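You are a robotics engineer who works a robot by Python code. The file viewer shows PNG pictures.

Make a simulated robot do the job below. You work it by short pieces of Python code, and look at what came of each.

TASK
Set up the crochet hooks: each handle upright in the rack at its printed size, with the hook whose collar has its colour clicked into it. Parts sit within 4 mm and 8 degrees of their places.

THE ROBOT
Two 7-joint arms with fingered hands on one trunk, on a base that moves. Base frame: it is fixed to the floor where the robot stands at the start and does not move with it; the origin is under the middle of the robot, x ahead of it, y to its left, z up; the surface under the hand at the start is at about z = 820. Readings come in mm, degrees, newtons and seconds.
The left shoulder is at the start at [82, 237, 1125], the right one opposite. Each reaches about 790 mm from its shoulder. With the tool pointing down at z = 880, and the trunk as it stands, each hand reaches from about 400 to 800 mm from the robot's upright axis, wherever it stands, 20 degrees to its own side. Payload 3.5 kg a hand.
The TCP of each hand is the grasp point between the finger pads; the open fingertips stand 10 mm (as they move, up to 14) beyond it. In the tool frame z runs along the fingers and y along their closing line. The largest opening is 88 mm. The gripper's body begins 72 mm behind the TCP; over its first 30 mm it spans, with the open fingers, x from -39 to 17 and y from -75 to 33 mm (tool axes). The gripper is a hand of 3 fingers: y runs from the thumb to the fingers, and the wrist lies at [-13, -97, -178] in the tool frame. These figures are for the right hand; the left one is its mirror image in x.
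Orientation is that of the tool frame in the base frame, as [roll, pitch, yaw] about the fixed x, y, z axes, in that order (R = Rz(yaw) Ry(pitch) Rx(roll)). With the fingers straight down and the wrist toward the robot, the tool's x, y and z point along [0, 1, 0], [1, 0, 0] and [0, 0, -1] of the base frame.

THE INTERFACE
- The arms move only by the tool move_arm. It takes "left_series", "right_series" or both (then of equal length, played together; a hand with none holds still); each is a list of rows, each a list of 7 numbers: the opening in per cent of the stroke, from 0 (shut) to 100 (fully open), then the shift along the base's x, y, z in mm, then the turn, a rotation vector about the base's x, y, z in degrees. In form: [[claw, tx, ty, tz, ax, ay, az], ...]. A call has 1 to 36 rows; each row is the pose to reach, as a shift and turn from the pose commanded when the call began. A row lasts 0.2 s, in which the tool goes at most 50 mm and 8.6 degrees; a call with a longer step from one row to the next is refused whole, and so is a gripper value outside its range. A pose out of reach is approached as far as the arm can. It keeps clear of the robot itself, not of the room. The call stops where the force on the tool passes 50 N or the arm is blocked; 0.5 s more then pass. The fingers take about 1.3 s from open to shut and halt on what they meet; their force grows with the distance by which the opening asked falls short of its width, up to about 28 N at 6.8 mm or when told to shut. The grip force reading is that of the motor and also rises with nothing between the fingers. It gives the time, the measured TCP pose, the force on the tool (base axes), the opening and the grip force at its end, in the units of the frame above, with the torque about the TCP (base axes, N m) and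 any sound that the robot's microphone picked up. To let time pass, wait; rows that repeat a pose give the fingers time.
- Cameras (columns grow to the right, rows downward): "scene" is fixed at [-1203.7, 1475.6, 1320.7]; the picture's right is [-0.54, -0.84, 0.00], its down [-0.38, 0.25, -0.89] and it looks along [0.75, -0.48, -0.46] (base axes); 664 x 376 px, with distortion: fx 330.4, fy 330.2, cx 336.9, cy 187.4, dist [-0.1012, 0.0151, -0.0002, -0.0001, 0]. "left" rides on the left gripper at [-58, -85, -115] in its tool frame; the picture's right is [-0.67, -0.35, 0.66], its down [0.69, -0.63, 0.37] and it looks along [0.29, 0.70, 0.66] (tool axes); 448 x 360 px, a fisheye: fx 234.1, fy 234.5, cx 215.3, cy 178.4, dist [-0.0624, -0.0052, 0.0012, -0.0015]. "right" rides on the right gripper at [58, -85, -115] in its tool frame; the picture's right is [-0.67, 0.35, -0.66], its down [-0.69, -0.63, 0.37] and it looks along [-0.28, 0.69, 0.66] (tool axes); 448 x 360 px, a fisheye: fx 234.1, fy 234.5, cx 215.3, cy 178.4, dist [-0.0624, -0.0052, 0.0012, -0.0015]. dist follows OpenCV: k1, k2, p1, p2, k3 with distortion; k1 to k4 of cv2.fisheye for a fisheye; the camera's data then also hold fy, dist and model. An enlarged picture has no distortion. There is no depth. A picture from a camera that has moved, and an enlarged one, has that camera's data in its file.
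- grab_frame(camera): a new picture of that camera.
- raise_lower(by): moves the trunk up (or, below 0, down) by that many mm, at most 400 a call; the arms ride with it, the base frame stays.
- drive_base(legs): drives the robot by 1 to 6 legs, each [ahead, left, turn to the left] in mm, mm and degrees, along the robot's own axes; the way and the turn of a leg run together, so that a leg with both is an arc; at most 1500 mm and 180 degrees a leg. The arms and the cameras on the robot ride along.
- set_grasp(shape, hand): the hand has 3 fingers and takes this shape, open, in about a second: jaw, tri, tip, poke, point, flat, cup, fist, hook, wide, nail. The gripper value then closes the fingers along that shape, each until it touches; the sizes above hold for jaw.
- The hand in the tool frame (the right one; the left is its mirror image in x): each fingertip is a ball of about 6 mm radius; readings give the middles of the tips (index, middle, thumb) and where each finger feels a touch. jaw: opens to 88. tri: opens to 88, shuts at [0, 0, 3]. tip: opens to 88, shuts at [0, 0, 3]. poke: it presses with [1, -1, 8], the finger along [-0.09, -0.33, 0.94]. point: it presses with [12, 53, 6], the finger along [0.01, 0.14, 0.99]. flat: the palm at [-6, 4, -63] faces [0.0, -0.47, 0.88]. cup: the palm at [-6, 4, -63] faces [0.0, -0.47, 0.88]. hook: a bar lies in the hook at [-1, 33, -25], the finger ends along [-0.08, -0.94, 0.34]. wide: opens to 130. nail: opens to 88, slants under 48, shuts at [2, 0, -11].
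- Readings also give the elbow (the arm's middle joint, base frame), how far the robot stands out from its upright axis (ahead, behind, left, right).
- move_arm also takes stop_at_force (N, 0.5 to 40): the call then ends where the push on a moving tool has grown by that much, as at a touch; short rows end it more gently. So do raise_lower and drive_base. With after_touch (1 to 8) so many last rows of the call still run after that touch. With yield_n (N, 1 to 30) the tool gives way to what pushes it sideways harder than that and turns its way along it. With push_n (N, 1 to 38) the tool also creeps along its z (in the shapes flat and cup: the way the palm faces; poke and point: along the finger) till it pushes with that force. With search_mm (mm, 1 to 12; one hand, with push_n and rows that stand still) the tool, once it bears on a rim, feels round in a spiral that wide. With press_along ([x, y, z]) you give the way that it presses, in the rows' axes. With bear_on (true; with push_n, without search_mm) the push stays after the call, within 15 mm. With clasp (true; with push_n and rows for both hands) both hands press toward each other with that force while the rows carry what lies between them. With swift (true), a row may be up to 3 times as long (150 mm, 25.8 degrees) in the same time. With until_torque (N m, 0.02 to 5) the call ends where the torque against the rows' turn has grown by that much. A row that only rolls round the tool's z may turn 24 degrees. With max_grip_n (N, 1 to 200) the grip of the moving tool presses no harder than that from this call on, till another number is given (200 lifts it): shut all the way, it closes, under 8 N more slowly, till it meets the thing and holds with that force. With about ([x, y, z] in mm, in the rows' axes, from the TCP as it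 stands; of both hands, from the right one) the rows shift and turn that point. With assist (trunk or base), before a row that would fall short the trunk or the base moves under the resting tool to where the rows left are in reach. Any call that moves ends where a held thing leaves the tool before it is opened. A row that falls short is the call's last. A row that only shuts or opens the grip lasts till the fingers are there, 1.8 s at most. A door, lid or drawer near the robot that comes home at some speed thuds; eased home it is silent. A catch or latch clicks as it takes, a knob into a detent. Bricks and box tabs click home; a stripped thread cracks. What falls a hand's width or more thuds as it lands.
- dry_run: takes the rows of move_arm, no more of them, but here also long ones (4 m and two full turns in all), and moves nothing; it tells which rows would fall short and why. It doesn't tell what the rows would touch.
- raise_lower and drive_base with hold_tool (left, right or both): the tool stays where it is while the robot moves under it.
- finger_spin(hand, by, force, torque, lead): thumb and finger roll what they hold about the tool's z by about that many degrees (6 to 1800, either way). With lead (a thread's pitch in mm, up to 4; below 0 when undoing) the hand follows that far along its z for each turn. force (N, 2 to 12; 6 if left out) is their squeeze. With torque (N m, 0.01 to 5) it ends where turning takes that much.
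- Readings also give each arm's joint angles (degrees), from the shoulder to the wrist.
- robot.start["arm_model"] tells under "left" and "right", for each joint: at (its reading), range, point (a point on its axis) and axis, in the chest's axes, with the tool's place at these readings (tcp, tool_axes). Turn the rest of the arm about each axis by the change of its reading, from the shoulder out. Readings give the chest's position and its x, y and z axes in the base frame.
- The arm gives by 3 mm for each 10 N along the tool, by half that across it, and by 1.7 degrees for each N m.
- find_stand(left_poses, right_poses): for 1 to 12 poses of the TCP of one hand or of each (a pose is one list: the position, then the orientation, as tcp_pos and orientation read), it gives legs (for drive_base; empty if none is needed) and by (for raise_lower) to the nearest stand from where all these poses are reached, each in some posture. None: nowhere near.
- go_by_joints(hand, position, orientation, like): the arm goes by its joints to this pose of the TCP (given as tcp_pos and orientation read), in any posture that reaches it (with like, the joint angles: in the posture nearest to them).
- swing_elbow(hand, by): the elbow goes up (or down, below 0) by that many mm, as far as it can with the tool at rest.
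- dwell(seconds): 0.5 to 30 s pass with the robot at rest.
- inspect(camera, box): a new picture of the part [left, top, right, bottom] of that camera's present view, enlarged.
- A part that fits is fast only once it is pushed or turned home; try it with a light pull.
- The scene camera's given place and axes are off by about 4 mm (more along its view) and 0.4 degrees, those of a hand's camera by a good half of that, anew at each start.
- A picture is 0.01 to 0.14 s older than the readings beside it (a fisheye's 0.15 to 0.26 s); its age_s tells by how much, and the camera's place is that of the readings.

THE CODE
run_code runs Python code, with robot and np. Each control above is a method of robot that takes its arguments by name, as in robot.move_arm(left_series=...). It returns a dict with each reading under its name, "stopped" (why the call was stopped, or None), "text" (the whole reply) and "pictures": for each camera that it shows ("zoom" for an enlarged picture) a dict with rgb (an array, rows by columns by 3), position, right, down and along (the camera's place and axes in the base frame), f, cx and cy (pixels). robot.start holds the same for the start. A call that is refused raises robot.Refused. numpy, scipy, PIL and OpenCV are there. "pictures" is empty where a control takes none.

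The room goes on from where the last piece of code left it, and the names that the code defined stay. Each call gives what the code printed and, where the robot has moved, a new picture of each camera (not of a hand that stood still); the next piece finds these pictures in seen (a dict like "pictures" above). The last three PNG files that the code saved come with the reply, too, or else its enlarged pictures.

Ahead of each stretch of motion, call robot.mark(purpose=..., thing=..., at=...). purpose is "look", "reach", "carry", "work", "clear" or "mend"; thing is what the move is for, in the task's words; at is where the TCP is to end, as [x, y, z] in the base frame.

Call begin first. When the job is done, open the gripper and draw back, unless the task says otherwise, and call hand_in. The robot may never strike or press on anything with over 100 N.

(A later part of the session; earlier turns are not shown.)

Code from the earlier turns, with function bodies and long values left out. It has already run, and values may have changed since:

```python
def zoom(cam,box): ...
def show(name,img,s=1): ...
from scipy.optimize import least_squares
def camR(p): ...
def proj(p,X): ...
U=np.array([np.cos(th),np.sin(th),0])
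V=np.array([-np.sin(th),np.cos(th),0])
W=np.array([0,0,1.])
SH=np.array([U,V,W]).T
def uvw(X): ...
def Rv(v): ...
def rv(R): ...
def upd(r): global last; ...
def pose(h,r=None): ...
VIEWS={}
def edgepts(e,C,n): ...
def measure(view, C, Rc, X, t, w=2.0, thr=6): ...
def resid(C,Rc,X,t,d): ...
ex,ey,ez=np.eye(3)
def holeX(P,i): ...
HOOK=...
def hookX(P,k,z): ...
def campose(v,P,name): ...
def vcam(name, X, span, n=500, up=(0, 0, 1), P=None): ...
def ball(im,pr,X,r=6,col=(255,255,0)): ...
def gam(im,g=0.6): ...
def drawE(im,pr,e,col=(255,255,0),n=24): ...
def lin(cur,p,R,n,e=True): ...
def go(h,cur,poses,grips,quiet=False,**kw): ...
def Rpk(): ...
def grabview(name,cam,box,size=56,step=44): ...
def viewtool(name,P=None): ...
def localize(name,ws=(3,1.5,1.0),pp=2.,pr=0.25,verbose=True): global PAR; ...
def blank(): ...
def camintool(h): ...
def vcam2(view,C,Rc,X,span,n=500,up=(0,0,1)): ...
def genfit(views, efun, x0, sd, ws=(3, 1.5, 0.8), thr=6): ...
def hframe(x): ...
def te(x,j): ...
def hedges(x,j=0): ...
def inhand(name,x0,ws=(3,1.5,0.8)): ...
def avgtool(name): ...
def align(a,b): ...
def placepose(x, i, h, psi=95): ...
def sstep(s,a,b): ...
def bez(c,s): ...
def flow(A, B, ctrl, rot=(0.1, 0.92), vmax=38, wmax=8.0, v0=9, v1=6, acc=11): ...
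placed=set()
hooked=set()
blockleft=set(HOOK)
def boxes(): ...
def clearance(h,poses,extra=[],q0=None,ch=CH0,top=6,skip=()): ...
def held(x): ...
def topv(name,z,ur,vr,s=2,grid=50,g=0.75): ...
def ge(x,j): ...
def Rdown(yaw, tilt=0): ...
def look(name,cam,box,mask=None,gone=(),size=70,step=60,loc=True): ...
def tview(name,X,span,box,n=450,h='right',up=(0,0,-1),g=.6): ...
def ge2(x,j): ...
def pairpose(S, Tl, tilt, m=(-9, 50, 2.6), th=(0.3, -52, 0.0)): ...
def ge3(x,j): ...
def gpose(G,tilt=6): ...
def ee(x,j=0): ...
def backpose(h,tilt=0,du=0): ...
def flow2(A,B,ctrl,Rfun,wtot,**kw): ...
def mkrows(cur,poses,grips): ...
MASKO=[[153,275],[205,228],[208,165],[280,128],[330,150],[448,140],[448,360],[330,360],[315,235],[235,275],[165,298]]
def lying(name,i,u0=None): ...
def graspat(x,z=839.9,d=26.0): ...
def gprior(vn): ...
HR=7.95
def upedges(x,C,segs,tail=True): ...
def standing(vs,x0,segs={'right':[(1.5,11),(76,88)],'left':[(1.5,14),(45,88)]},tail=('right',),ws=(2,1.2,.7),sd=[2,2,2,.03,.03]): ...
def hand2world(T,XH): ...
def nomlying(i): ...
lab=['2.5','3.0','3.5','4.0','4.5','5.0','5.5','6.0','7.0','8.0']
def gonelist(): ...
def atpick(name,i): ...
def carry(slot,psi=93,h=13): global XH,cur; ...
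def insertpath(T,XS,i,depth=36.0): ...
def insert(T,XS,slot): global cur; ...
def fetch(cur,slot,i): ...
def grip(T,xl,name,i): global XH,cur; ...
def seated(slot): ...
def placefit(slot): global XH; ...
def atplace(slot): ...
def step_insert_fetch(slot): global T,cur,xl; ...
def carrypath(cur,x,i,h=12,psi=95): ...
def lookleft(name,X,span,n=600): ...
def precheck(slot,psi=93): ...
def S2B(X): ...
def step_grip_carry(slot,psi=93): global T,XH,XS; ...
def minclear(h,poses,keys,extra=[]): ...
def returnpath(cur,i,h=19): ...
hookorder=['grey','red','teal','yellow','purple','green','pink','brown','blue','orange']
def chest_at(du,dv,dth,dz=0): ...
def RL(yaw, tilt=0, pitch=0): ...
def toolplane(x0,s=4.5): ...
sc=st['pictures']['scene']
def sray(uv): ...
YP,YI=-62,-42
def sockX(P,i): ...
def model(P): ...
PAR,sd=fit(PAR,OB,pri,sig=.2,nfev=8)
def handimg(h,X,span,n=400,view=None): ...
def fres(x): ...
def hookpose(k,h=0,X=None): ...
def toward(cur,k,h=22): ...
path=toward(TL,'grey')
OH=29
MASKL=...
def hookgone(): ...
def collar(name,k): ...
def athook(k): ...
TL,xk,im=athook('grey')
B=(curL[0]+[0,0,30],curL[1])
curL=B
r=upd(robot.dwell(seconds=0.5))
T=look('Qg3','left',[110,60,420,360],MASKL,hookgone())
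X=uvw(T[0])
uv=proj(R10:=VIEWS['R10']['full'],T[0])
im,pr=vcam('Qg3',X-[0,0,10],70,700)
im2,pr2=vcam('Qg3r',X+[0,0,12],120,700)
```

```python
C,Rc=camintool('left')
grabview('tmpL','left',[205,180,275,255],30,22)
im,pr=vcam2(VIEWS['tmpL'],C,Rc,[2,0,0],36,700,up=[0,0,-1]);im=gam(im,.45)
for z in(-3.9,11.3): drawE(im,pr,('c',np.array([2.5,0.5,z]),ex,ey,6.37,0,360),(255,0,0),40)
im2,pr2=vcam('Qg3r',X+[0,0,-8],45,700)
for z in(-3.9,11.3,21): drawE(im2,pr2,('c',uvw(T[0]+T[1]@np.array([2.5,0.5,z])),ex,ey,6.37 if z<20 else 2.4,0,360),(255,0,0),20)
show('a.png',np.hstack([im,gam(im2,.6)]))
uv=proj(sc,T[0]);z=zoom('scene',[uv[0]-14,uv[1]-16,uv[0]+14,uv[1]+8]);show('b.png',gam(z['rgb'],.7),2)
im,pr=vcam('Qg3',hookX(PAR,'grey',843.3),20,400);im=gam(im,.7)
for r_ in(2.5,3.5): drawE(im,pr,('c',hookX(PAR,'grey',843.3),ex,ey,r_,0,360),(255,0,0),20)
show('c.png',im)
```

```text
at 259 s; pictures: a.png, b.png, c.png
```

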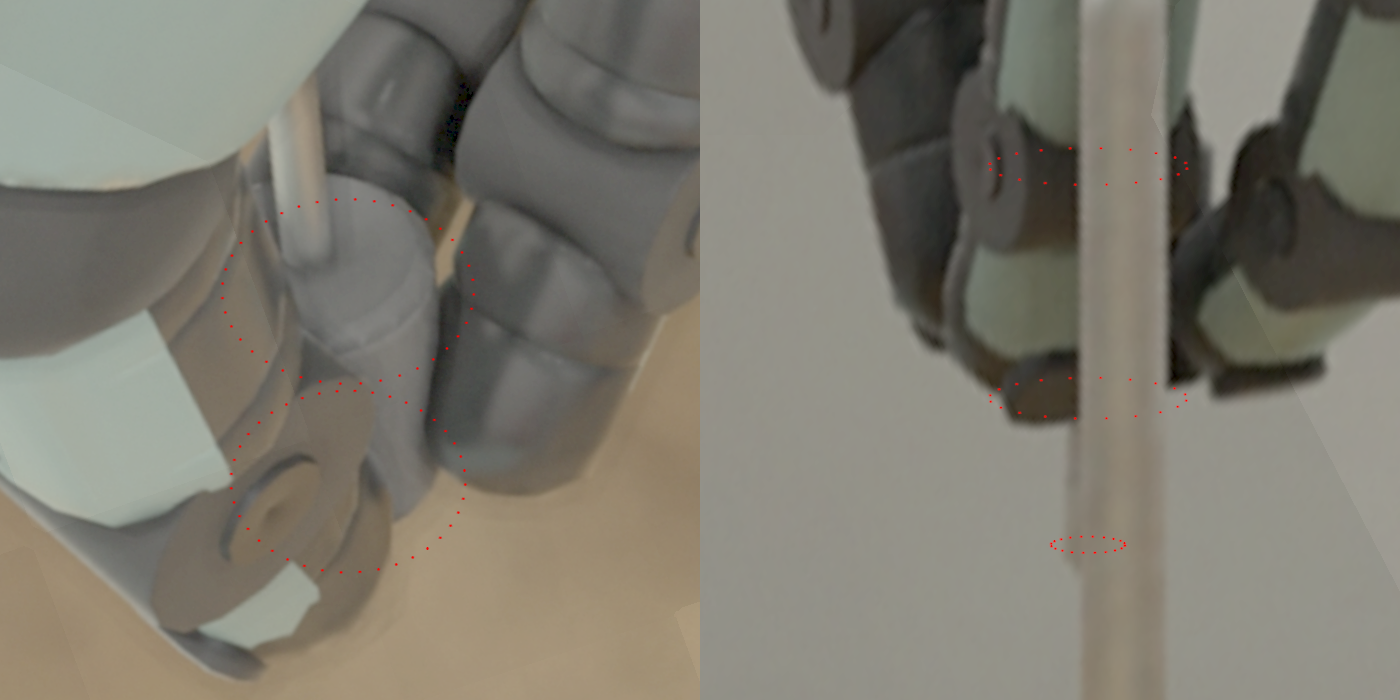

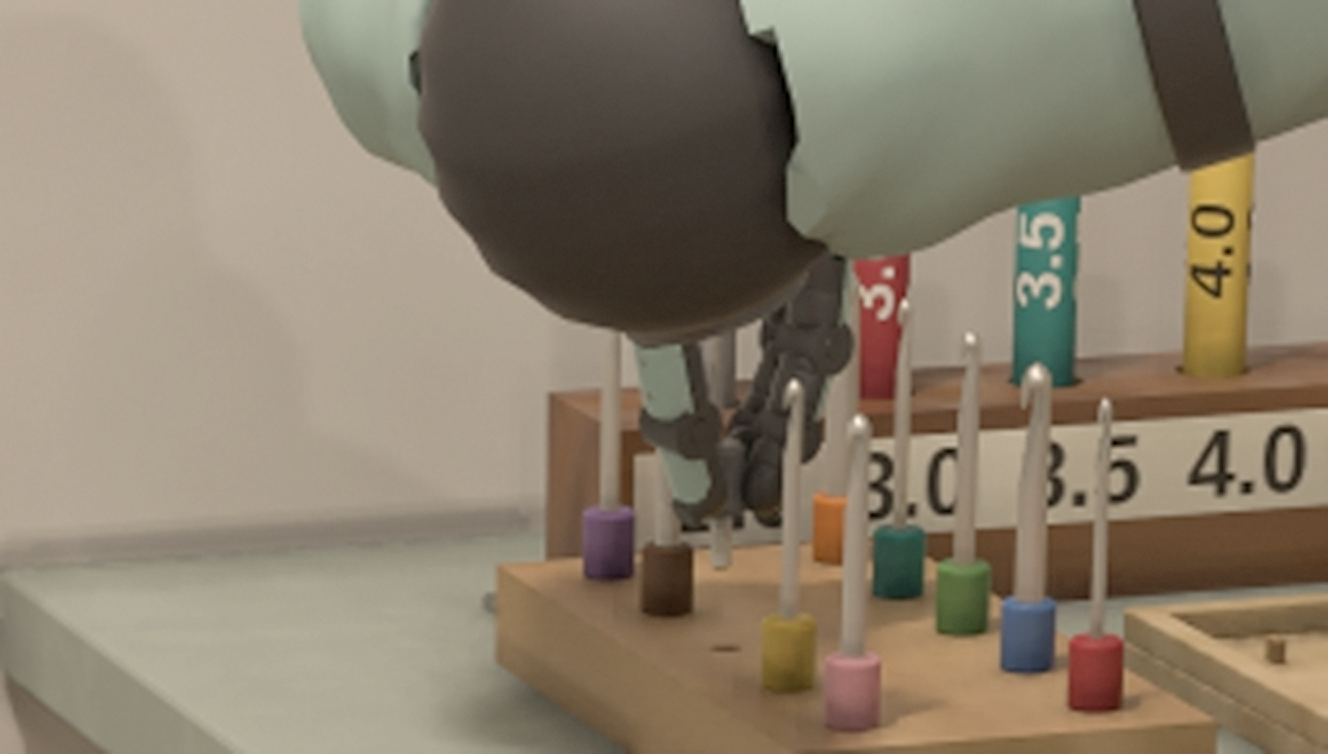

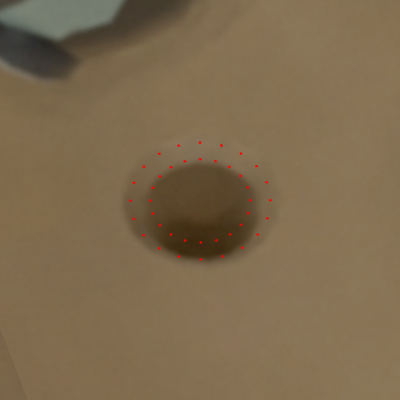

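```python
SL=12.5;CH=15.2
def boxes():
    B={'shelf':((355,-215,790),(735,440,820.5)),'tray':((385,-191,820),(535,257,836)),'rack':((611,-118,820),(664,362,869.5)),'wall':((729,-900,0),(900,900,2000)),'block':((380,294,820),(591,399,843.5))}
    for k in blockleft:
        c=hookX(PAR,k,0);B['hook_'+k]=((c[0]-5,c[1]-5,844),(c[0]+5,c[1]+5,913))
    for i in placed:
        c=holeX(PAR,i);B['handle%d'%i]=((c[0]-8,c[1]-8,868),(c[0]+8,c[1]+8,928))
        if i in hooked: B['hook_set%d'%i]=((c[0]-5,c[1]-5,928),(c[0]+5,c[1]+5,998))
    return B
def sockpose(i,tip,h):
    R=RL(YI);return S2B(sockX(PAR,i)+[0,0,h])-R@np.array(tip),R
def hookcarry(cur,i,tip,h=7):
    B=sockpose(i,tip,h);up=1000-uvw(cur[0])[2]
    return flow(cur,B,[cur[0]+[0,0,up*.8],cur[0]+[0,0,up],B[0]-(110 if i else 40)*U-(15 if i else 0)*V+[0,0,35],B[0]-(30 if i else 10)*U+[0,0,22]],rot=(0.3,0.8),vmax=40)
TIP=np.array([3.6,0,23.8]);curL=T
path=hookcarry(curL,0,TIP);print([uvw(p).round().tolist() for p,R in path]);print(minclear('left',path,['hook','handle','wall'],[(TIP-[0,0,2.5],2.5)]))
d=robot.dry_run(left_series=mkrows(curL,path+[sockpose(0,TIP,-16)],[0]*40));print(d['text'].split('\n')[0])
r,t=go('left',curL,path,0);curL=path[-1];print(uvw(r['left_elbow']))
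def obsview(n,X,half=26):
    uv=proj(VIEWS['R10']['full'],S2B(np.array([X+[0,0,45],X-[0,0,50],X+[25,0,0],X-[25,0,0]])));lo=uv.min(0)-3;hi=uv.max(0)+3
    sz=int(np.clip((hi-lo).max()/1.7,28,56));look(n,'right',[int(lo[0]),int(lo[1]),int(hi[0]),int(hi[1])],MASKO,['t','b','col'],sz,int(sz*.75),loc=False)
    VIEWS[n]['tool']=viewtool('R10')
    for a in 'xyz':
        for k in 'pr': PAR[n+k+a]=0
    localize(n,ws=(2,1.0),pp=.7,pr=.08)
r=upd(robot.dwell(seconds=0.5));print(r.get('left_touch'),r['left_fingertips'],r['left_mean force'],r['left_grasp_force'])
TL=look('I0','left',[140,60,420,360],MASKL,hookgone());print('true-goal',uvw(TL[0]-curL[0]),uvw(rv(TL[1]@curL[1].T)))
S=sockX(PAR,0);obsview('O0',S)
im,pr=vcam('I0',S+[0,0,12],70,600);im2,pr2=vcam('O0',S+[0,0,12],70,600)
show('a.png',np.hstack([gam(im,.55),gam(im2,.6)]))
uv=proj(sc,S2B(S));z=zoom('scene',[uv[0]-14,uv[1]-12,uv[0]+14,uv[1]+6]);show('b.png',gam(z['rgb'],.7),1.5)
```

```text
[[483.0, 378.0, 894.0], [484.0, 377.0, 914.0], [487.0, 376.0, 945.0], [508.0, 367.0, 975.0], [542.0, 353.0, 986.0], [576.0, 341.0, 986.0], [602.0, 332.0, 981.0], [621.0, 328.0, 973.0], [632.0, 327.0, 964.0], [635.0, 326.0, 959.0]]
(7.0, 15, 'handle0', 9)
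every row is in reach
t 263.5 stop None uvw [636.34 326.26 958.2 ] F [ 0.01 -0.82  0.4 ] T [0.01, 0.0, 0.03] w 5.6 gf 6.1 q [ 63.  59. -27.  69. 110. -88.  -2.]
    left_touch : [[-1.0, 3.6, 1.6], [8.2, 5.9, 3.0], [2.5, -5.3, 2.0]]
    left joints allow a turn about the tool's z of : [40.0, -130.0]
   true [634.74 325.16 958.46] true-goal [-0.31 -1.29 -0.33] [ 0.14 -0.11 -0.22] true-read [-1.6  -1.09  0.26] tips [[-5.1, 5.3, 3.5], [9.1, 8.8, 2.7], [0.1, -9.2, 2.3]]
[ 293.93  443.71 1067.2 ]
[[-0.7, 4.0, 2.8], [8.4, 6.2, 3.3], [1.5, -4.9, 2.2]] [[-5.1, 5.3, 3.5], [9.1, 8.8, 2.7], [0.1, -9.2, 2.3]] [-0.04, -0.17, -0.3] 6.0
I0 566 0.268 dp [-0.33  0.56  0.58] dr [ 0.14  0.   -0.03] sd [0.2  0.12 0.17] tcp [634.98 326.43 958.79]
true-goal [-0.07 -0.02 -0.  ] [ 0.25 -0.14 -0.17]
O0 275 0.084 dp [0.4  0.3  0.05] dr [0.   0.04 0.01] sd [0.38 0.32 0.28] tcp [ 553.32 -195.2   954.27]
at 269 s; pictures: scene, left, a.png, b.png
```

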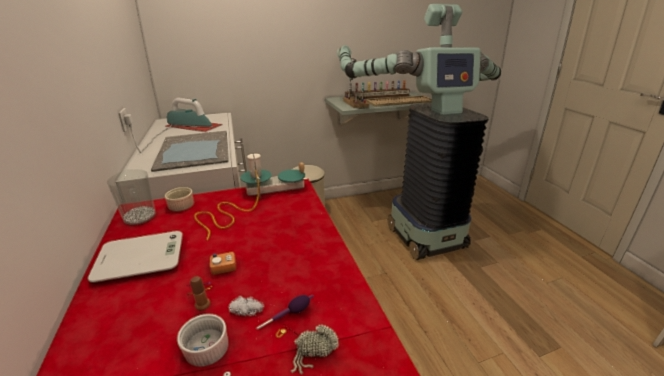

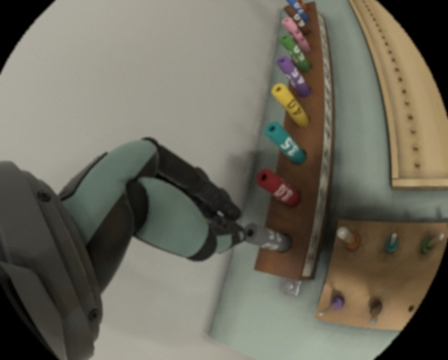

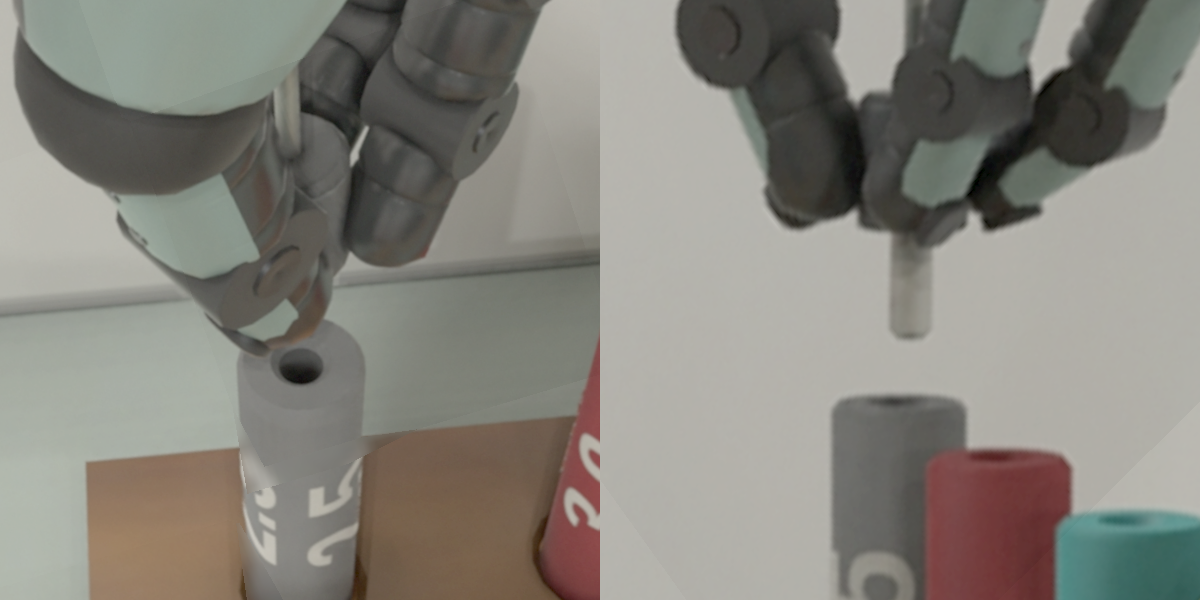

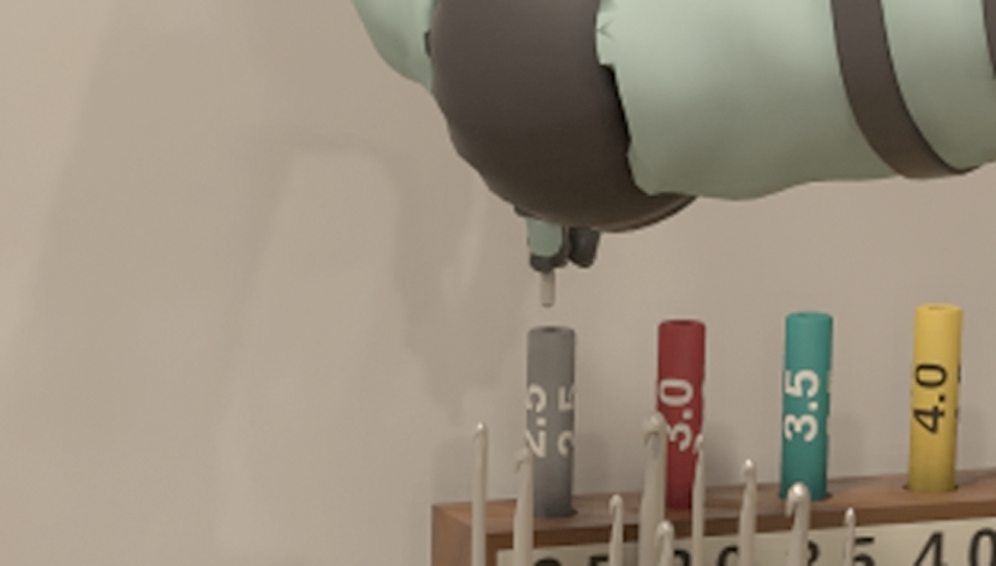

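```python
for n in('I0','O0'):
    P_=np.array([p['position'] for p in VIEWS[n]['ts']]);print(n,P_.min(0),P_.max(0),[p['age_s'] for p in VIEWS[n]['ts']][:12])
print([(round(p['f']),p['rgb'].shape[:2]) for p in VIEWS['I0']['ts']])
ims=[]
for k in range(3):
    grabview('tmp','left',[215,200,290,262],40,34);VIEWS['tmp']['tool']=TL
    im,pr=vcam('tmp',S+[0,0,5],70,500);ims.append(gam(im,.55));print(VIEWS['tmp']['full']['position'])
show('a.png',np.hstack(ims))
im,pr=vcam('I0',[620,280,880],260,1000);im=gam(im,.7);E=model(PAR)
for k in E:
    if not k.startswith(('t','colgrey')) or k.startswith('top'): drawE(im,pr,E[k][0],n=E[k][1])
show('b.png',im)
```

```text
I0 [ 601.1  192.8 1073.2] [ 601.1  192.9 1073.2] [0.242, 0.229, 0.226, 0.222, 0.242, 0.239, 0.215, 0.245, 0.242, 0.229, 0.215, 0.235]
O0 [ 374.9 -415.3 1018.7] [ 374.9 -415.3 1018.7] [0.2, 0.196, 0.216, 0.203, 0.213]
[(1168, (448, 448)), (1390, (448, 448)), (1370, (448, 448)), (1090, (448, 448)), (743, (448, 448)), (1213, (448, 448)), (1432, (448, 448)), (1408, (448, 448)), (1138, (448, 448)), (795, (448, 448)), (1047, (448, 448)), (1225, (448, 448)), (1194, (448, 448)), (965, (448, 448)), (616, (448, 448)), (651, (448, 448)), (835, (448, 448)), (802, (448, 448)), (599, (448, 448)), (280, (448, 448)), (239, (448, 448)), (200, (448, 448)), (210, (448, 448)), (249, (448, 448)), (309, (448, 448)), (234, (360, 448))]
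[ 601.1  192.9 1073.2]
[ 601.1  192.8 1073.2]
[ 601.1  192.9 1073.2]
at 272 s; pictures: a.png, b.png
```

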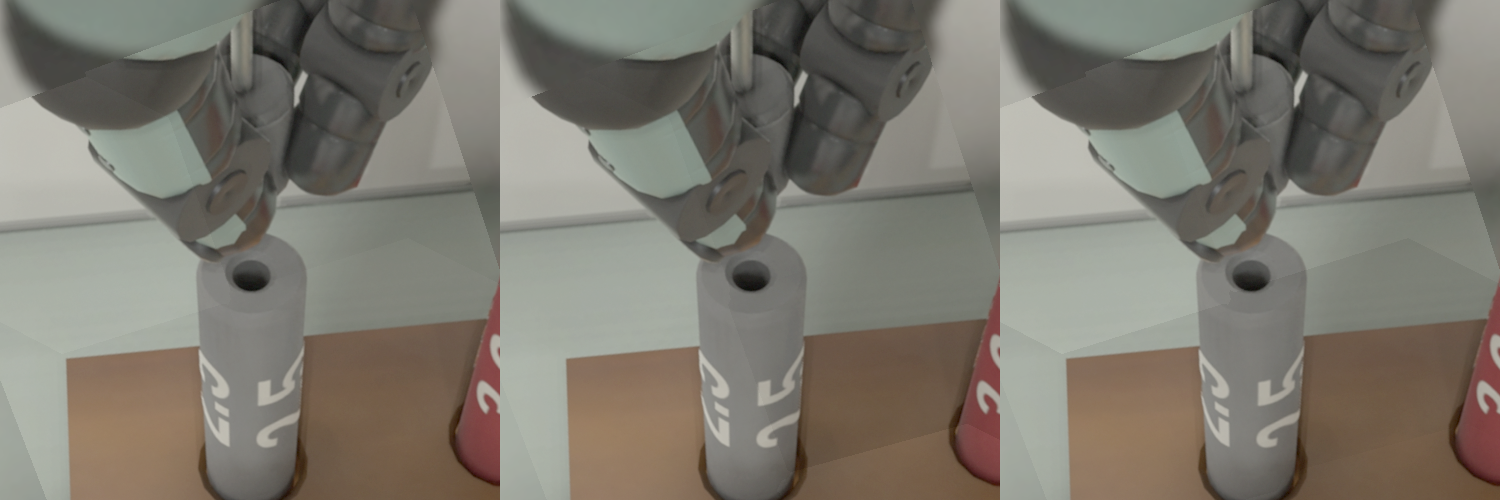

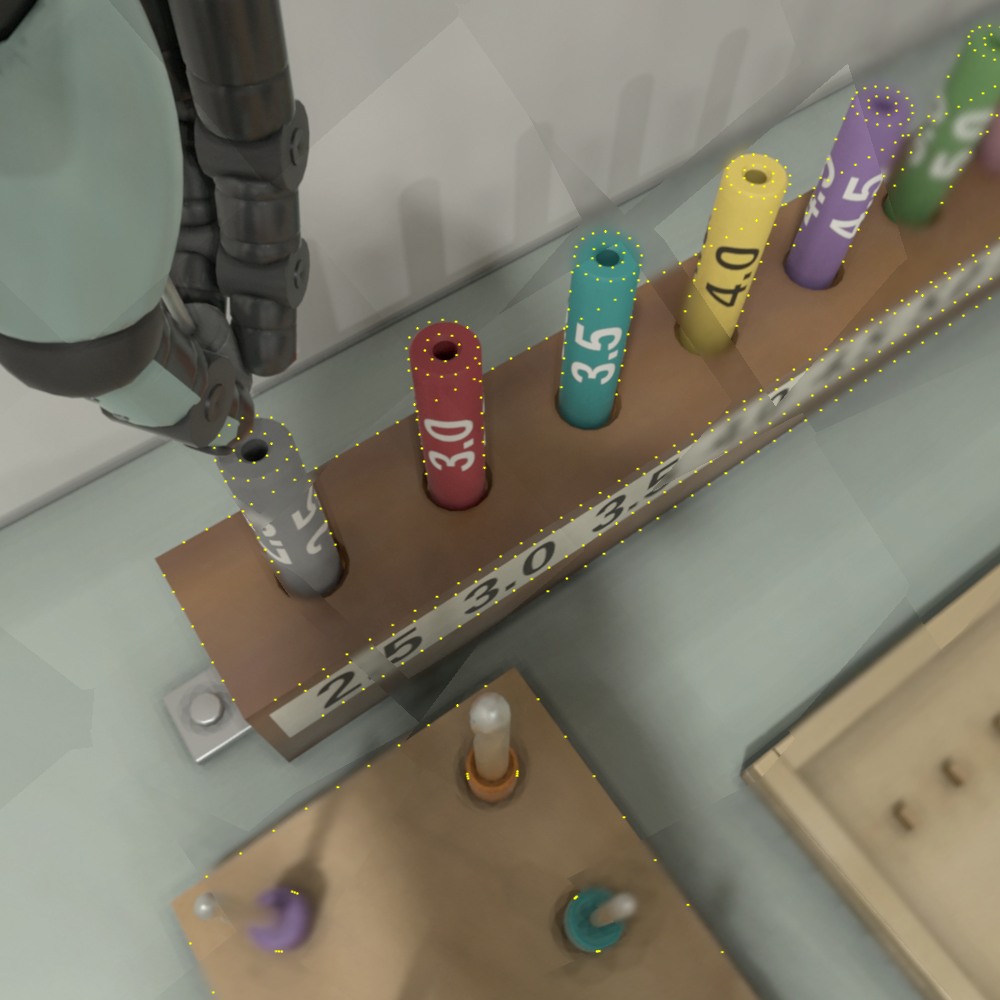

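```python
from scipy.ndimage import map_coordinates
def samplecam(ts,q):
    sh=q.shape[:-1];q=q.reshape(-1,3);out=np.zeros((len(q),3),np.float32);best=np.full(len(q),-1.0);idx=np.full(len(q),-1);UV=[]
    for i,p in enumerate(ts):
        if p.get('model'): uv=proj(dict(p,position=np.zeros(3),right=[1,0,0],down=[0,1,0],along=[0,0,1]),q)
        else: uv=np.stack([p['f']*q[:,0]/q[:,2]+p['cx'],p['f']*q[:,1]/q[:,2]+p['cy']],-1)
        h,w=p['rgb'].shape[:2];m=np.minimum(np.minimum(uv[:,0],w-1-uv[:,0]),np.minimum(uv[:,1],h-1-uv[:,1]))
        sc_=np.where((m>=0)&((q[:,2]>0)|bool(p.get('model'))),(0.5 if p.get('model') else p['f']*(0.7+0.3*np.clip(m/25,0,1))),-1)
        k=sc_>best;best[k]=sc_[k];idx[k]=i;UV.append(uv)
    for i,p in enumerate(ts):
        k=idx==i
        if k.any():
            for c in range(3): out[k,c]=map_coordinates(p['rgb'][...,c].astype(np.float32),[UV[i][k,1],UV[i][k,0]],order=1)
    return out.reshape(sh+(3,)),idx.reshape(sh)
SCR=np.zeros(2)
def sceneview(X):
    uv=proj(sc,S2B(X));z=zoom('scene',[uv[0]-14,uv[1]-10,uv[0]+14,uv[1]+8]);return dict(cam='scene',ts=[z]),uvw(z['position']),camR(z)@SH
def turn(Rc,a): return Rv([a[0],a[1],0])@Rc
def hookedges(x,C,cam,rs):
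    t=np.array(x[:3]);d=np.array([x[3],x[4],1]);d/=np.linalg.norm(d);c=C-t;c-=d*(c@d);c/=np.linalg.norm(c);b=np.cross(d,c);E=[]
    if cam!='left':
        E+=[(('l',t+1.5*d,t+(SL-3.5)*d,s*RS),8) for s in(1,-1)]+[(('c',t+.1*d,c,b,RS-.6,-60,60),4)]
    else:
        E+=[(('l',t+(SL+CH+1.5)*d,t+(SL+CH+9)*d,s*rs),6) for s in(1,-1)]
        E+=[(('l',t+(SL+3)*d,t+(SL+CH-3)*d,-6.37),8),(('c',t+(SL+CH-.35)*d,c,b,6.1,110,185),7)]
        if SEE: E+=[(('l',t+1*d,t+5*d,-RS),4)]
    return E
RS=2.45;SEE=False
def handleedges(i,cam):
    A=sockX(PAR,i);B=holeX(PAR,i);d=(B-A)/np.linalg.norm(B-A);E=[(('l',A+1.5*d,A+(5 if cam=='right' else 14)*d,s*HR),8) for s in(1,-1)]
    if cam=='left': E+=[(('c',A,ex,ey,3.8,0,360),12),(('c',A-[0,0,.1],ex,ey,HR-.15,100,260),10)]
    else:
        a0=25 if cam=='right' else -70;E+=[(('c',A-[0,0,.1],ex,ey,HR-.3,a0,a0+100),8)]
    return E
def snap(view,C,Rc,E,ws,sd):
    a=np.zeros(2)
    X,t=[np.vstack(k) for k in zip(*[edgepts(e,C,n) for e,n in E])]
    for w in ws:
        d,ok,so=measure(view,C,turn(Rc,a),X,t,w,4)
        def f(a):
            r=resid(C,turn(Rc,a),X[ok],t[ok],d[ok])/(w/5);return np.r_[np.sign(r)*np.sqrt(np.log1p(r*r)),a/sd]
        a=least_squares(f,a,x_scale='jac').x
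    return turn(Rc,a),a
def hookfit(i,nl,no,x0,usescene=True):
    global SCR
    S=sockX(PAR,i);views=[];rs=float(lab[i])/2
    for n in(no,nl):
        C,Rc=campose(VIEWS[n],PAR,n);Rc,a=snap(VIEWS[n],C,Rc,handleedges(i,VIEWS[n]['cam']),(1.2,.7),.3);views.append((VIEWS[n],C,Rc))
    if usescene:
        v,C,Rc=sceneview(S+[0,0,8]);Rc,a=snap(v,C,turn(Rc,SCR),handleedges(i,'scene'),(4,2,1.2),.3);SCR=SCR+a;views.append((v,C,Rc))
    ef=lambda x,j:hookedges(x,views[j][1],views[j][0]['cam'],rs)
    x,sd,q=genfit(views,ef,x0,[2,2,1.5,.06,.06],ws=(2.2,1.3,.7),thr=4);ims=[]
    for j,(v,C,Rc) in enumerate(views):
        im,pr=vcam2(v,C,Rc,S+[0,0,16],56,500);im=gam(im,.55)
        for e,n in ef(x,j): drawE(im,pr,e,n=n)
        for e,n in handleedges(i,v['cam']): drawE(im,pr,e,(255,0,0),n)
        ims.append(im)
    print('tip-socket',x[:3]-S,'lean deg',np.degrees(x[3:]),sd,q,'tip in tool',(S2B(x[:3])-TL[0])@TL[1]);return x,np.hstack(ims)
v,C,Rc=sceneview(S+[0,0,8]);im,pr=vcam2(v,C,Rc,S+[0,0,0],100,500)
for e,n in handleedges(0,'scene'): drawE(im,pr,e,(255,0,0),n)
show('a.png',gam(im,.7));print(pr.D,pr.s)
```

```text
2349.14962237006 5.0
at 274 s; pictures: a.png
```

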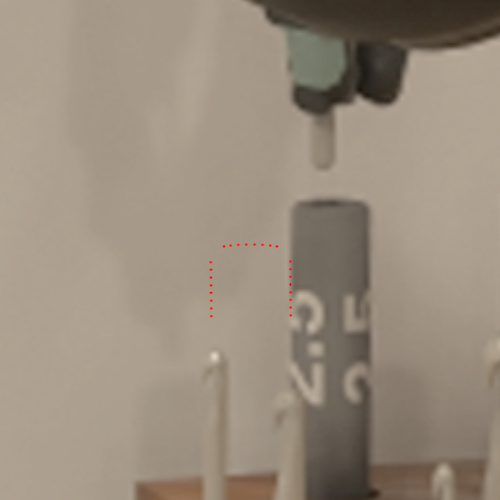

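```python
A_=sockX(PAR,0);Cc,dd=pr.un((331,205));dm=(A_-C)/np.linalg.norm(A_-C)
SCR=least_squares(lambda a:turn(Rc,a)@dm-Rc@dd,[0,0]).x;print(SCR)
TL=localize('I0');localize('O0',ws=(2,1.0),pp=.7,pr=.08)
x0=np.r_[uvw(TL[0]+TL[1]@TIP)+[1,1,0],0,0]
XK,im=hookfit(0,'I0','O0',x0);show('a.png',im)
```

```text
[0.21 0.42]
I0 567 0.154 dp [-0.14  0.61  0.45] dr [ 0.13  0.02 -0.06] sd [0.18 0.11 0.16] tcp [635.13 326.42 958.65]
O0 273 0.088 dp [0.41 0.3  0.02] dr [0.01 0.05 0.01] sd [0.38 0.33 0.28] tcp [ 553.33 -195.19  954.24]
tip-socket [1.6 0.7 7.3] lean deg [0.14 0.85] [0.06 0.05 0.07 0.01 0.  ] (64, 0.05) tip in tool [ 5.06  0.65 23.38]
at 276 s; pictures: a.png
```

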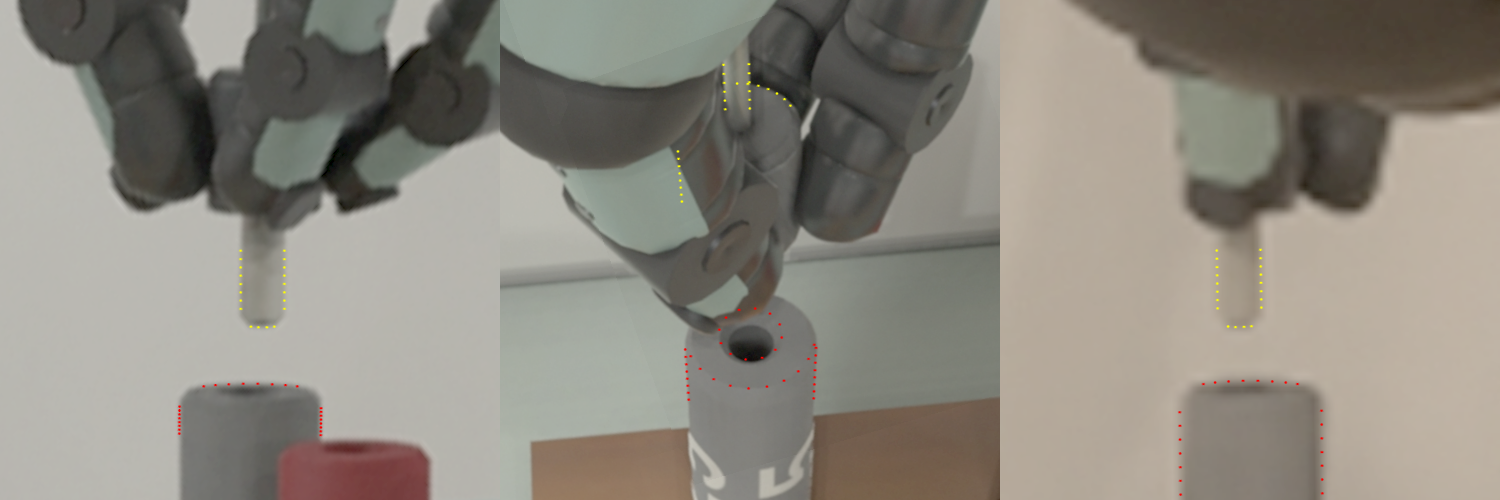

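```python
def hookedges(x,C,cam,rs):
    t=np.array(x[:3]);d=np.array([x[3],x[4],1]);d/=np.linalg.norm(d);c=C-t;c-=d*(c@d);c/=np.linalg.norm(c);b=np.cross(d,c);E=[]
    if cam!='left':
        E+=[(('l',t+1.5*d,t+(SL-3.5)*d,s*RS),8) for s in(1,-1)]+[(('c',t+.1*d,c,b,RS-.6,-60,60),4)]
    else:
        E+=[(('l',t+(SL+CH+1.5)*d,t+(SL+CH+9)*d,s*rs),6) for s in(1,-1)]
        E+=[(('l',t+(SL+3)*d,t+(SL+CH-3)*d,6.37),8),(('c',t+(SL+CH-.35)*d,c,b,6.1,110,165),6)]
        if SEE: E+=[(('l',t+1*d,t+5*d,RS),4)]
    return E
XK,im=hookfit(0,'I0','O0',XK)
def shankposes(T,XK,i,hs):
    d=np.array([XK[3],XK[4],1]);A=align(S2B(d),W);R=A@T[1];off=A@(T[0]-S2B(XK[:3]))
    return [(S2B(sockX(PAR,i))+[0,0,h]+off,R) for h in hs]
path=shankposes(TL,XK,0,[4.5,2.5,0.5,-1.5,-4,-6.5,-8.5,-10,-11.3,-12.5])
r,t=go('left',TL,path,0,stop_at_force=3);print(r['text'] if r['stopped'] else '');Pseat=path[-1]
obsview('O0b',S);im,pr=vcam('O0b',S+[0,0,10],56,600);v,C,Rc=sceneview(S+[0,0,8]);im2,pr=vcam2(v,C,turn(Rc,SCR),S+[0,0,10],56,600)
show('a.png',np.hstack([gam(im,.55),gam(im2,.55)]))
```

```text
tip-socket [1.61 0.73 7.33] lean deg [0.15 0.79] [0.06 0.05 0.07 0.01 0.  ] (65, 0.048) tip in tool [ 5.09  0.63 23.36]
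t 281.3 stop None uvw [634.23 326.42 938.8 ] F [0.84 0.74 0.3 ] T [0.0, 0.03, 0.01] w 5.5 gf 6.1 q [ 61.  58. -27.  70. 108. -86.  -3.]
    left_touch : [[-1.4, 2.4, 3.3], [8.0, 6.2, 3.4], [1.5, -5.2, 2.3]]
    left joints allow a turn about the tool's z of : [40.0, -130.0]
   true [631.26 325.07 939.16] true-goal [-2.2 -0.3  0.4] [-0.39  0.11  0.03] true-read [-2.97 -1.36  0.36] tips [[-5.0, 5.4, 2.4], [9.3, 10.0, 3.4], [1.2, -9.0, 2.0]]

O0b 270 0.091 dp [0.32 0.34 0.09] dr [-0.01  0.04 -0.01] sd [0.38 0.32 0.28] tcp [ 553.27 -195.21  954.3 ]
at 282 s; pictures: scene, left, a.png
```

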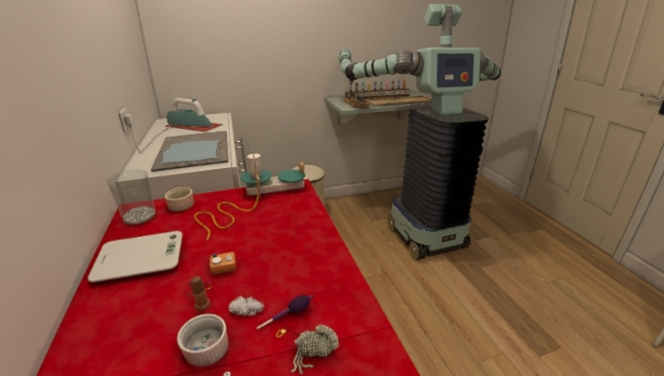

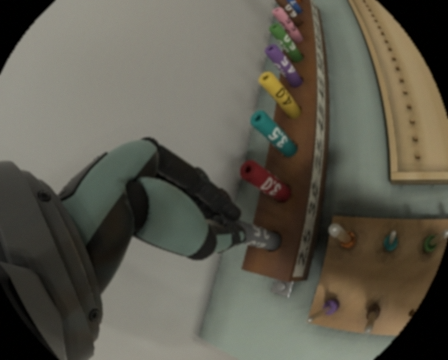

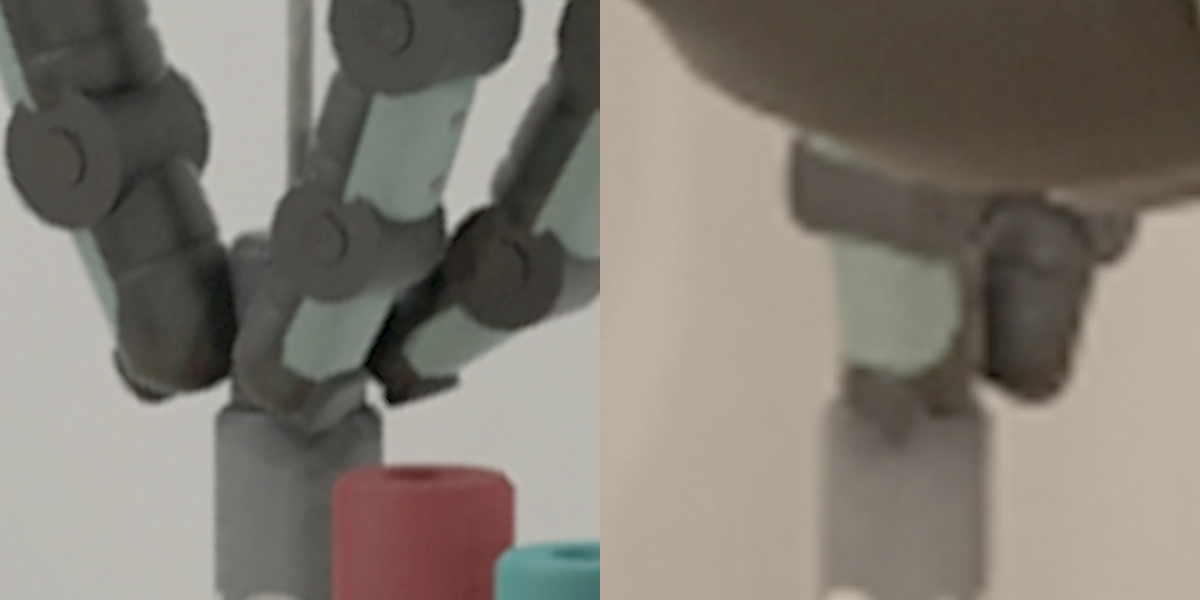

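```python
robot.mark(purpose='work',thing='grey hook',at=list(map(float,Pseat[0])))
r,t=go('left',Pseat,[Pseat]*5,0,max_grip_n=12,push_n=10);print([l for l in r['text'].split('\n') if not l.startswith(('right_','left_','trunk','robot','stands','chest'))])
obsview('O0b',S);im,pr=vcam('O0b',S+[0,0,10],56,600);v,C,Rc=sceneview(S+[0,0,8]);im2,pr=vcam2(v,C,turn(Rc,SCR),S+[0,0,10],56,600)
show('a.png',np.hstack([gam(im,.55),gam(im2,.55)]))
```

```text
t 283.6 stop None uvw [633.39 325.69 938.2 ] F [0.04 0.63 9.7 ] T [-0.01, -0.05, 0.0] w 5.6 gf 11.9 q [ 60.  58. -27.  70. 108. -85.  -4.]
    left_mean force : [0.2, -0.13, 7.45]
    left_touch : [[-1.1, 3.4, 4.8], [6.8, 6.6, 4.5], [0.8, -3.7, 2.9]]
    right_mean force : [-0.13, -0.28, -0.1]
    left joints allow a turn about the tool's z of : [40.0, -130.0]
    heard : snap
   true [632.61 324.68 936.9 ] true-goal [-0.85 -0.69 -1.86] [-0.46 -0.35  0.11] true-read [-0.78 -1.01 -1.3 ] tips [[-3.6, 4.0, 3.0], [9.2, 10.0, 2.1], [0.1, -7.6, 2.9]]
['t: 283.6', "left joints allow a turn about the tool's z of: [40.0, -130.0]", 'heard: snap']
O0b 276 0.087 dp [-0.02  0.2  -0.02] dr [0.05 0.06 0.  ] sd [0.38 0.32 0.28] tcp [ 552.93 -195.37  954.24]
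at 285 s; pictures: scene, a.png
```

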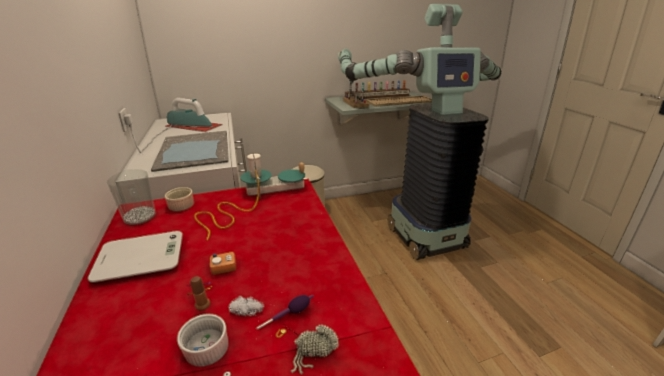

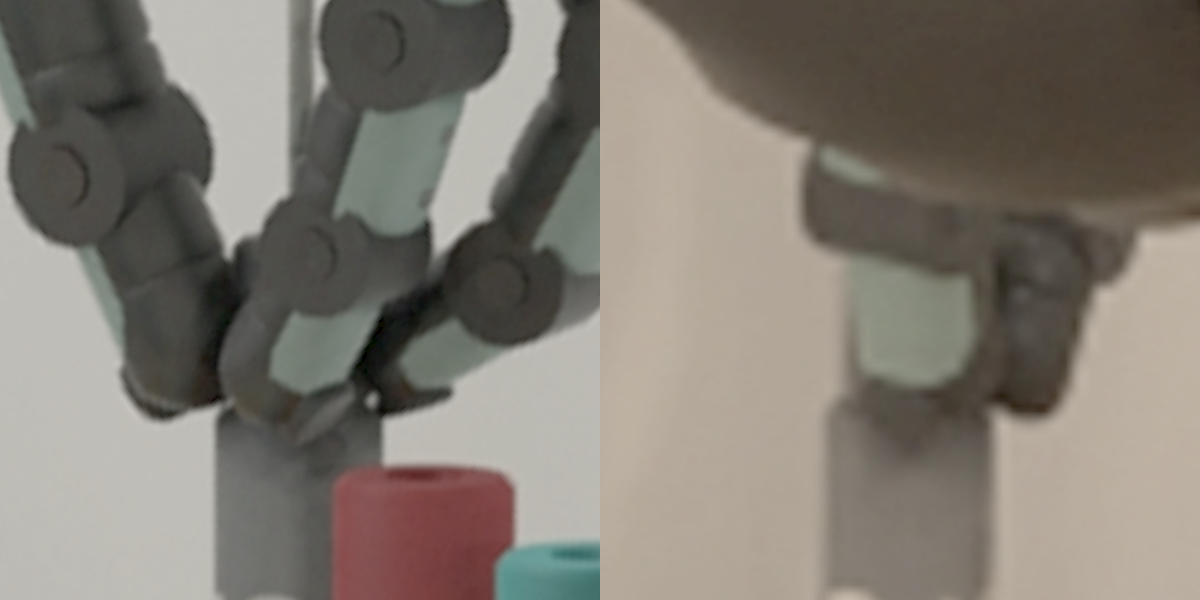

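```python
r=upd(robot.dwell(seconds=0.5));print(r['left_mean force'],uvw(pose('left')[0]))
curL=Pseat;B=(curL[0]+[0,0,4],curL[1])
r,t=go('left',curL,lin(curL,*B,2),0,max_grip_n=7);curL=B
r=upd(robot.dwell(seconds=0.5));print(r['left_mean force'])
obsview('O0c',S);im,pr=vcam('O0c',S+[0,0,0],70,600);im=gam(im,.55)
for e,n in handleedges(0,'right'): drawE(im,pr,e,(255,0,0),n)
show('a.png',im)
```

```text
[-0.2, 0.02, 8.99] [633.36 325.78 938.3 ]
t 288.5 stop None uvw [634.89 325.87 937.2 ] F [0.7  0.49 3.3 ] T [-0.03, -0.04, 0.0] w 6.8 gf 7.9 q [ 61.  58. -27.  70. 108. -85.  -4.]
    left_touch : [[-1.6, 3.1, 2.0], [7.0, 6.7, 3.7], [2.2, -4.4, 1.9]]
    left joints allow a turn about the tool's z of : [40.0, -130.0]
   true [632.48 323.71 938.02] true-goal [-0.98 -1.66 -4.74] [-0.49 -0.08  0.07] true-read [-2.41 -2.16  0.82] tips [[-5.3, 4.1, 2.6], [9.0, 10.1, 2.1], [-0.5, -7.7, 2.1]]
[-0.15, -0.34, 3.04]
O0c 271 0.1 dp [0.26 0.16 0.17] dr [0.02 0.03 0.02] sd [0.39 0.32 0.29] tcp [ 553.22 -195.32  954.45]
at 289 s; pictures: scene, a.png
```

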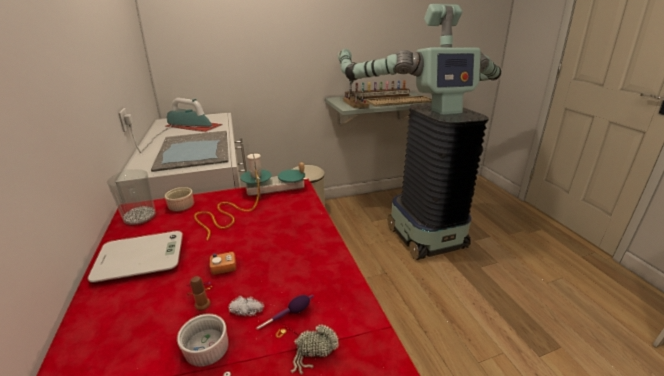

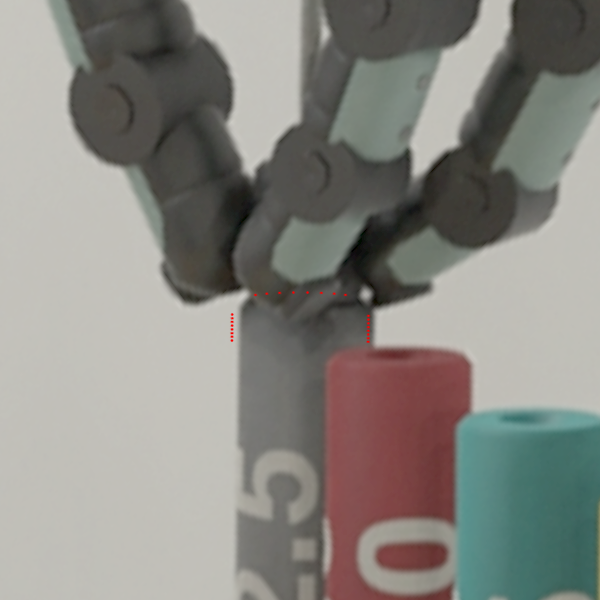

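```python
curL=(Pseat[0]-[0,0,2.5],Pseat[1]);B=(curL[0]+[0,0,6],curL[1])
r,t=go('left',curL,lin(curL,*B,2),0);curL=B
r=upd(robot.dwell(seconds=0.5));print(r['left_mean force'])
obsview('O0d',S);ims=[]
for n in('O0c','O0d'):
    im,pr=vcam(n,S+[0,0,-10],70,600);im=gam(im,.55)
    for e,m in handleedges(0,'right'): drawE(im,pr,e,(255,0,0),m)
    ims.append(im)
show('a.png',np.hstack(ims))
```

```text
t 291.9 stop None uvw [634.33 325.63 941.4 ] F [-0.07 -0.53  0.2 ] T [0.0, -0.01, -0.03] w 5.0 gf 7.1 q [ 61.  58. -27.  70. 108. -86.  -3.]
    left_touch : [[0.1, 2.8, 2.2], [8.1, 7.5, 2.8], [2.5, -4.1, 2.3]]
    left joints allow a turn about the tool's z of : [40.0, -130.0]
   true [633.24 325.28 940.61] true-goal [-0.22 -0.09 -1.66] [-0.34  0.02 -0.  ] true-read [-1.09 -0.35 -0.79] tips [[-4.8, 4.3, 2.7], [10.6, 11.3, 3.1], [0.9, -8.2, 2.8]]
[0.48, 0.11, -0.29]
O0d 277 0.098 dp [ 0.54  0.14 -0.06] dr [0.   0.01 0.03] sd [0.38 0.31 0.28] tcp [ 553.5  -195.26  954.22]
at 293 s; pictures: scene, left, a.png
```

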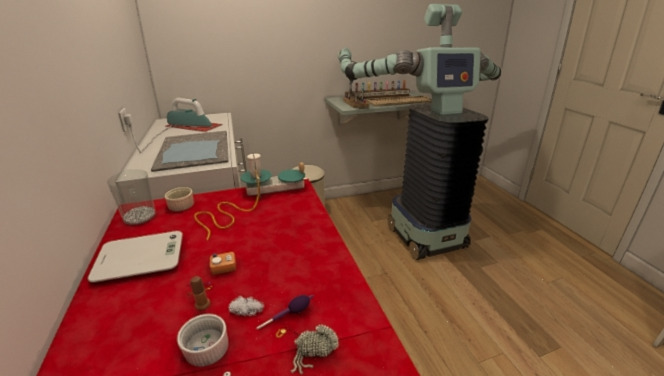

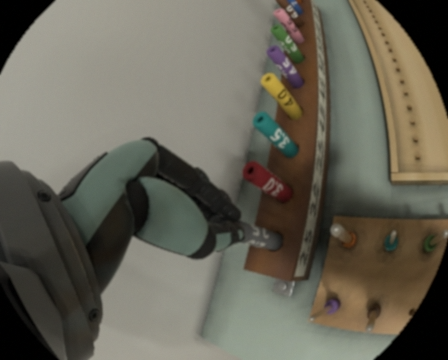

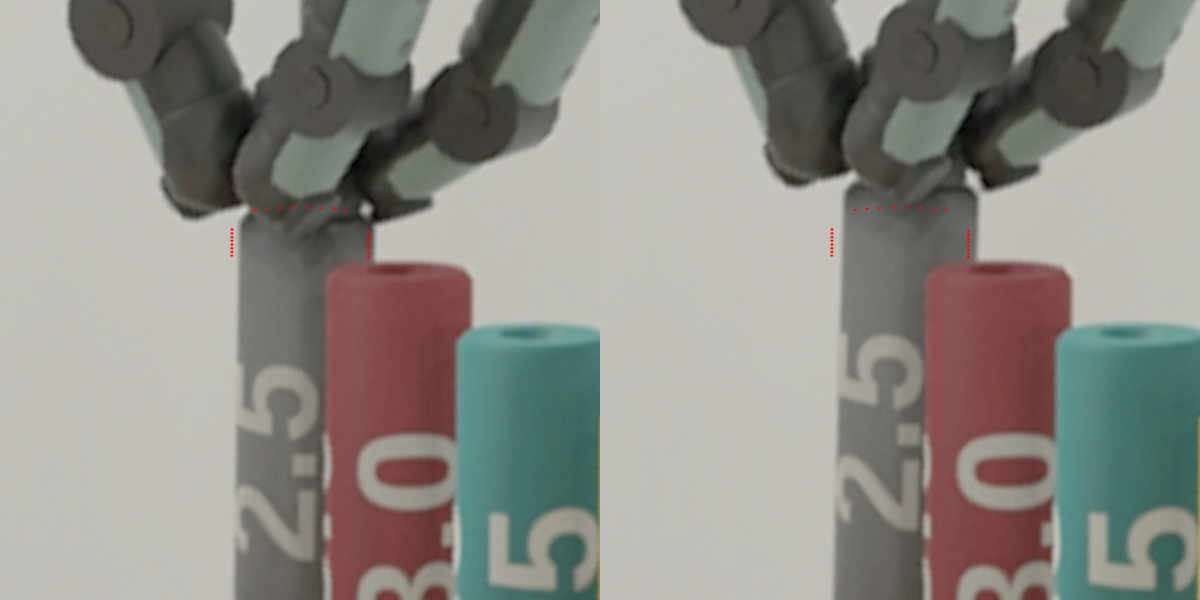

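```python
ZH=857.3
def hookreturn(cur,k,h=19):
    B=hookpose(k,h);z0=uvw(cur[0])[2]
    p1=(cur[0]+[0,0,52],cur[1]);first=[(cur[0]+[0,0,a],cur[1]) for a in(9,27,52)]
    Bt=(B[0]*[1,1,0]+[0,0,925],B[1]);n=int(np.ceil((925-B[0][2])/20))
    mid=flow(p1,Bt,[p1[0]+[0,0,85],Bt[0]*[1,1,0]+[0,0,1040]],rot=(0.15,0.8),vmax=42,v0=56,v1=50)
    return first+mid+[(Bt[0]+(B[0]-Bt[0])*s,B[1]) for s in(0.5,0.85,1.0)]
def nexthook(i,pre=[]):
    global curL,TL,xk
    k=hookorder[i+1];hooked.add(i);start=pre[-1] if pre else curL;path=hookreturn(start,k)
    m=minclear('left',path,['hook','handle','wall']);print(m,len(path))
    d=robot.dry_run(left_series=mkrows(curL,pre+path+[hookpose(k)],[OH]*40))['text'].split('\n')[0];print(d)
    if m[0]<1.5 or not d.startswith('every'): print([uvw(p).round().tolist() for p,R in path]);return False
    robot.mark(purpose='clear',thing=hookorder[i]+' hook',at=list(map(float,path[3][0])))
    r,t=go('left',curL,pre+[start],[0]*len(pre)+[OH],quiet=True);curL=start
    robot.mark(purpose='reach',thing=k+' hook',at=list(map(float,hookpose(k)[0])))
    r,t=go('left',curL,path,OH);curL=path[-1];print('elbow',uvw(r['left_elbow']))
    TL,xk,im=athook(k);S=sockX(PAR,i);obsview('OS%d'%i,S+[0,0,25]);im2,pr=vcam('OS%d'%i,S+[0,0,20],120,700);im2=gam(im2,.65)
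    for z in(0,CH): drawE(im2,pr,('c',S+[0,0,z],ex,ey,6.37,0,360),(255,0,0),12)
    show('a.png',np.hstack([im,im2]));return True
nexthook(0,[(curL[0]-[0,0,4],curL[1])])
```

```text
(3.6, 1, 'hook_red', 12) 15
every row is in reach
t 299.5 stop None uvw [401.13 316.04 875.1 ] F [ 0.68  0.18 -0.3 ] T [0.02, 0.02, -0.03] w 26.2 gf 0.0 q [  9.  74.  -1. 118. 117. -76. -14.]
    left joints allow a turn about the tool's z of : [240.0, -110.0]
   true [398.69 315.08 875.63] true-goal [-1.6  -1.92 -0.67] [-0.24  0.17  0.04] true-read [-2.45 -0.95  0.53] tips [[-4.8, 17.4, 2.1], [9.2, 18.0, 3.0], [1.1, -19.1, 2.0]]
elbow [ 105.42  526.59 1033.1 ]
Qred 335 0.101 dp [ 0.73 -0.02  0.85] dr [ 0.15  0.06 -0.02] sd [0.15 0.11 0.36] tcp [400.58 315.8  876.27]
true-goal [ 0.29 -1.2  -0.03] [-0.07  0.23  0.05] [[-4.8, 17.4, 2.1], [9.2, 18.0, 3.0], [1.1, -19.1, 2.0]] [-0.11, -0.1, 0.1]
collar red [401.37 317.53] shift [-0.88  0.39] (26, 0.087)
OS0 239 0.098 dp [-0.03  0.32  0.13] dr [-0.    0.04 -0.03] sd [0.41 0.36 0.33] tcp [ 552.97 -195.34  954.34]
at 303 s; pictures: scene, left, a.png
```

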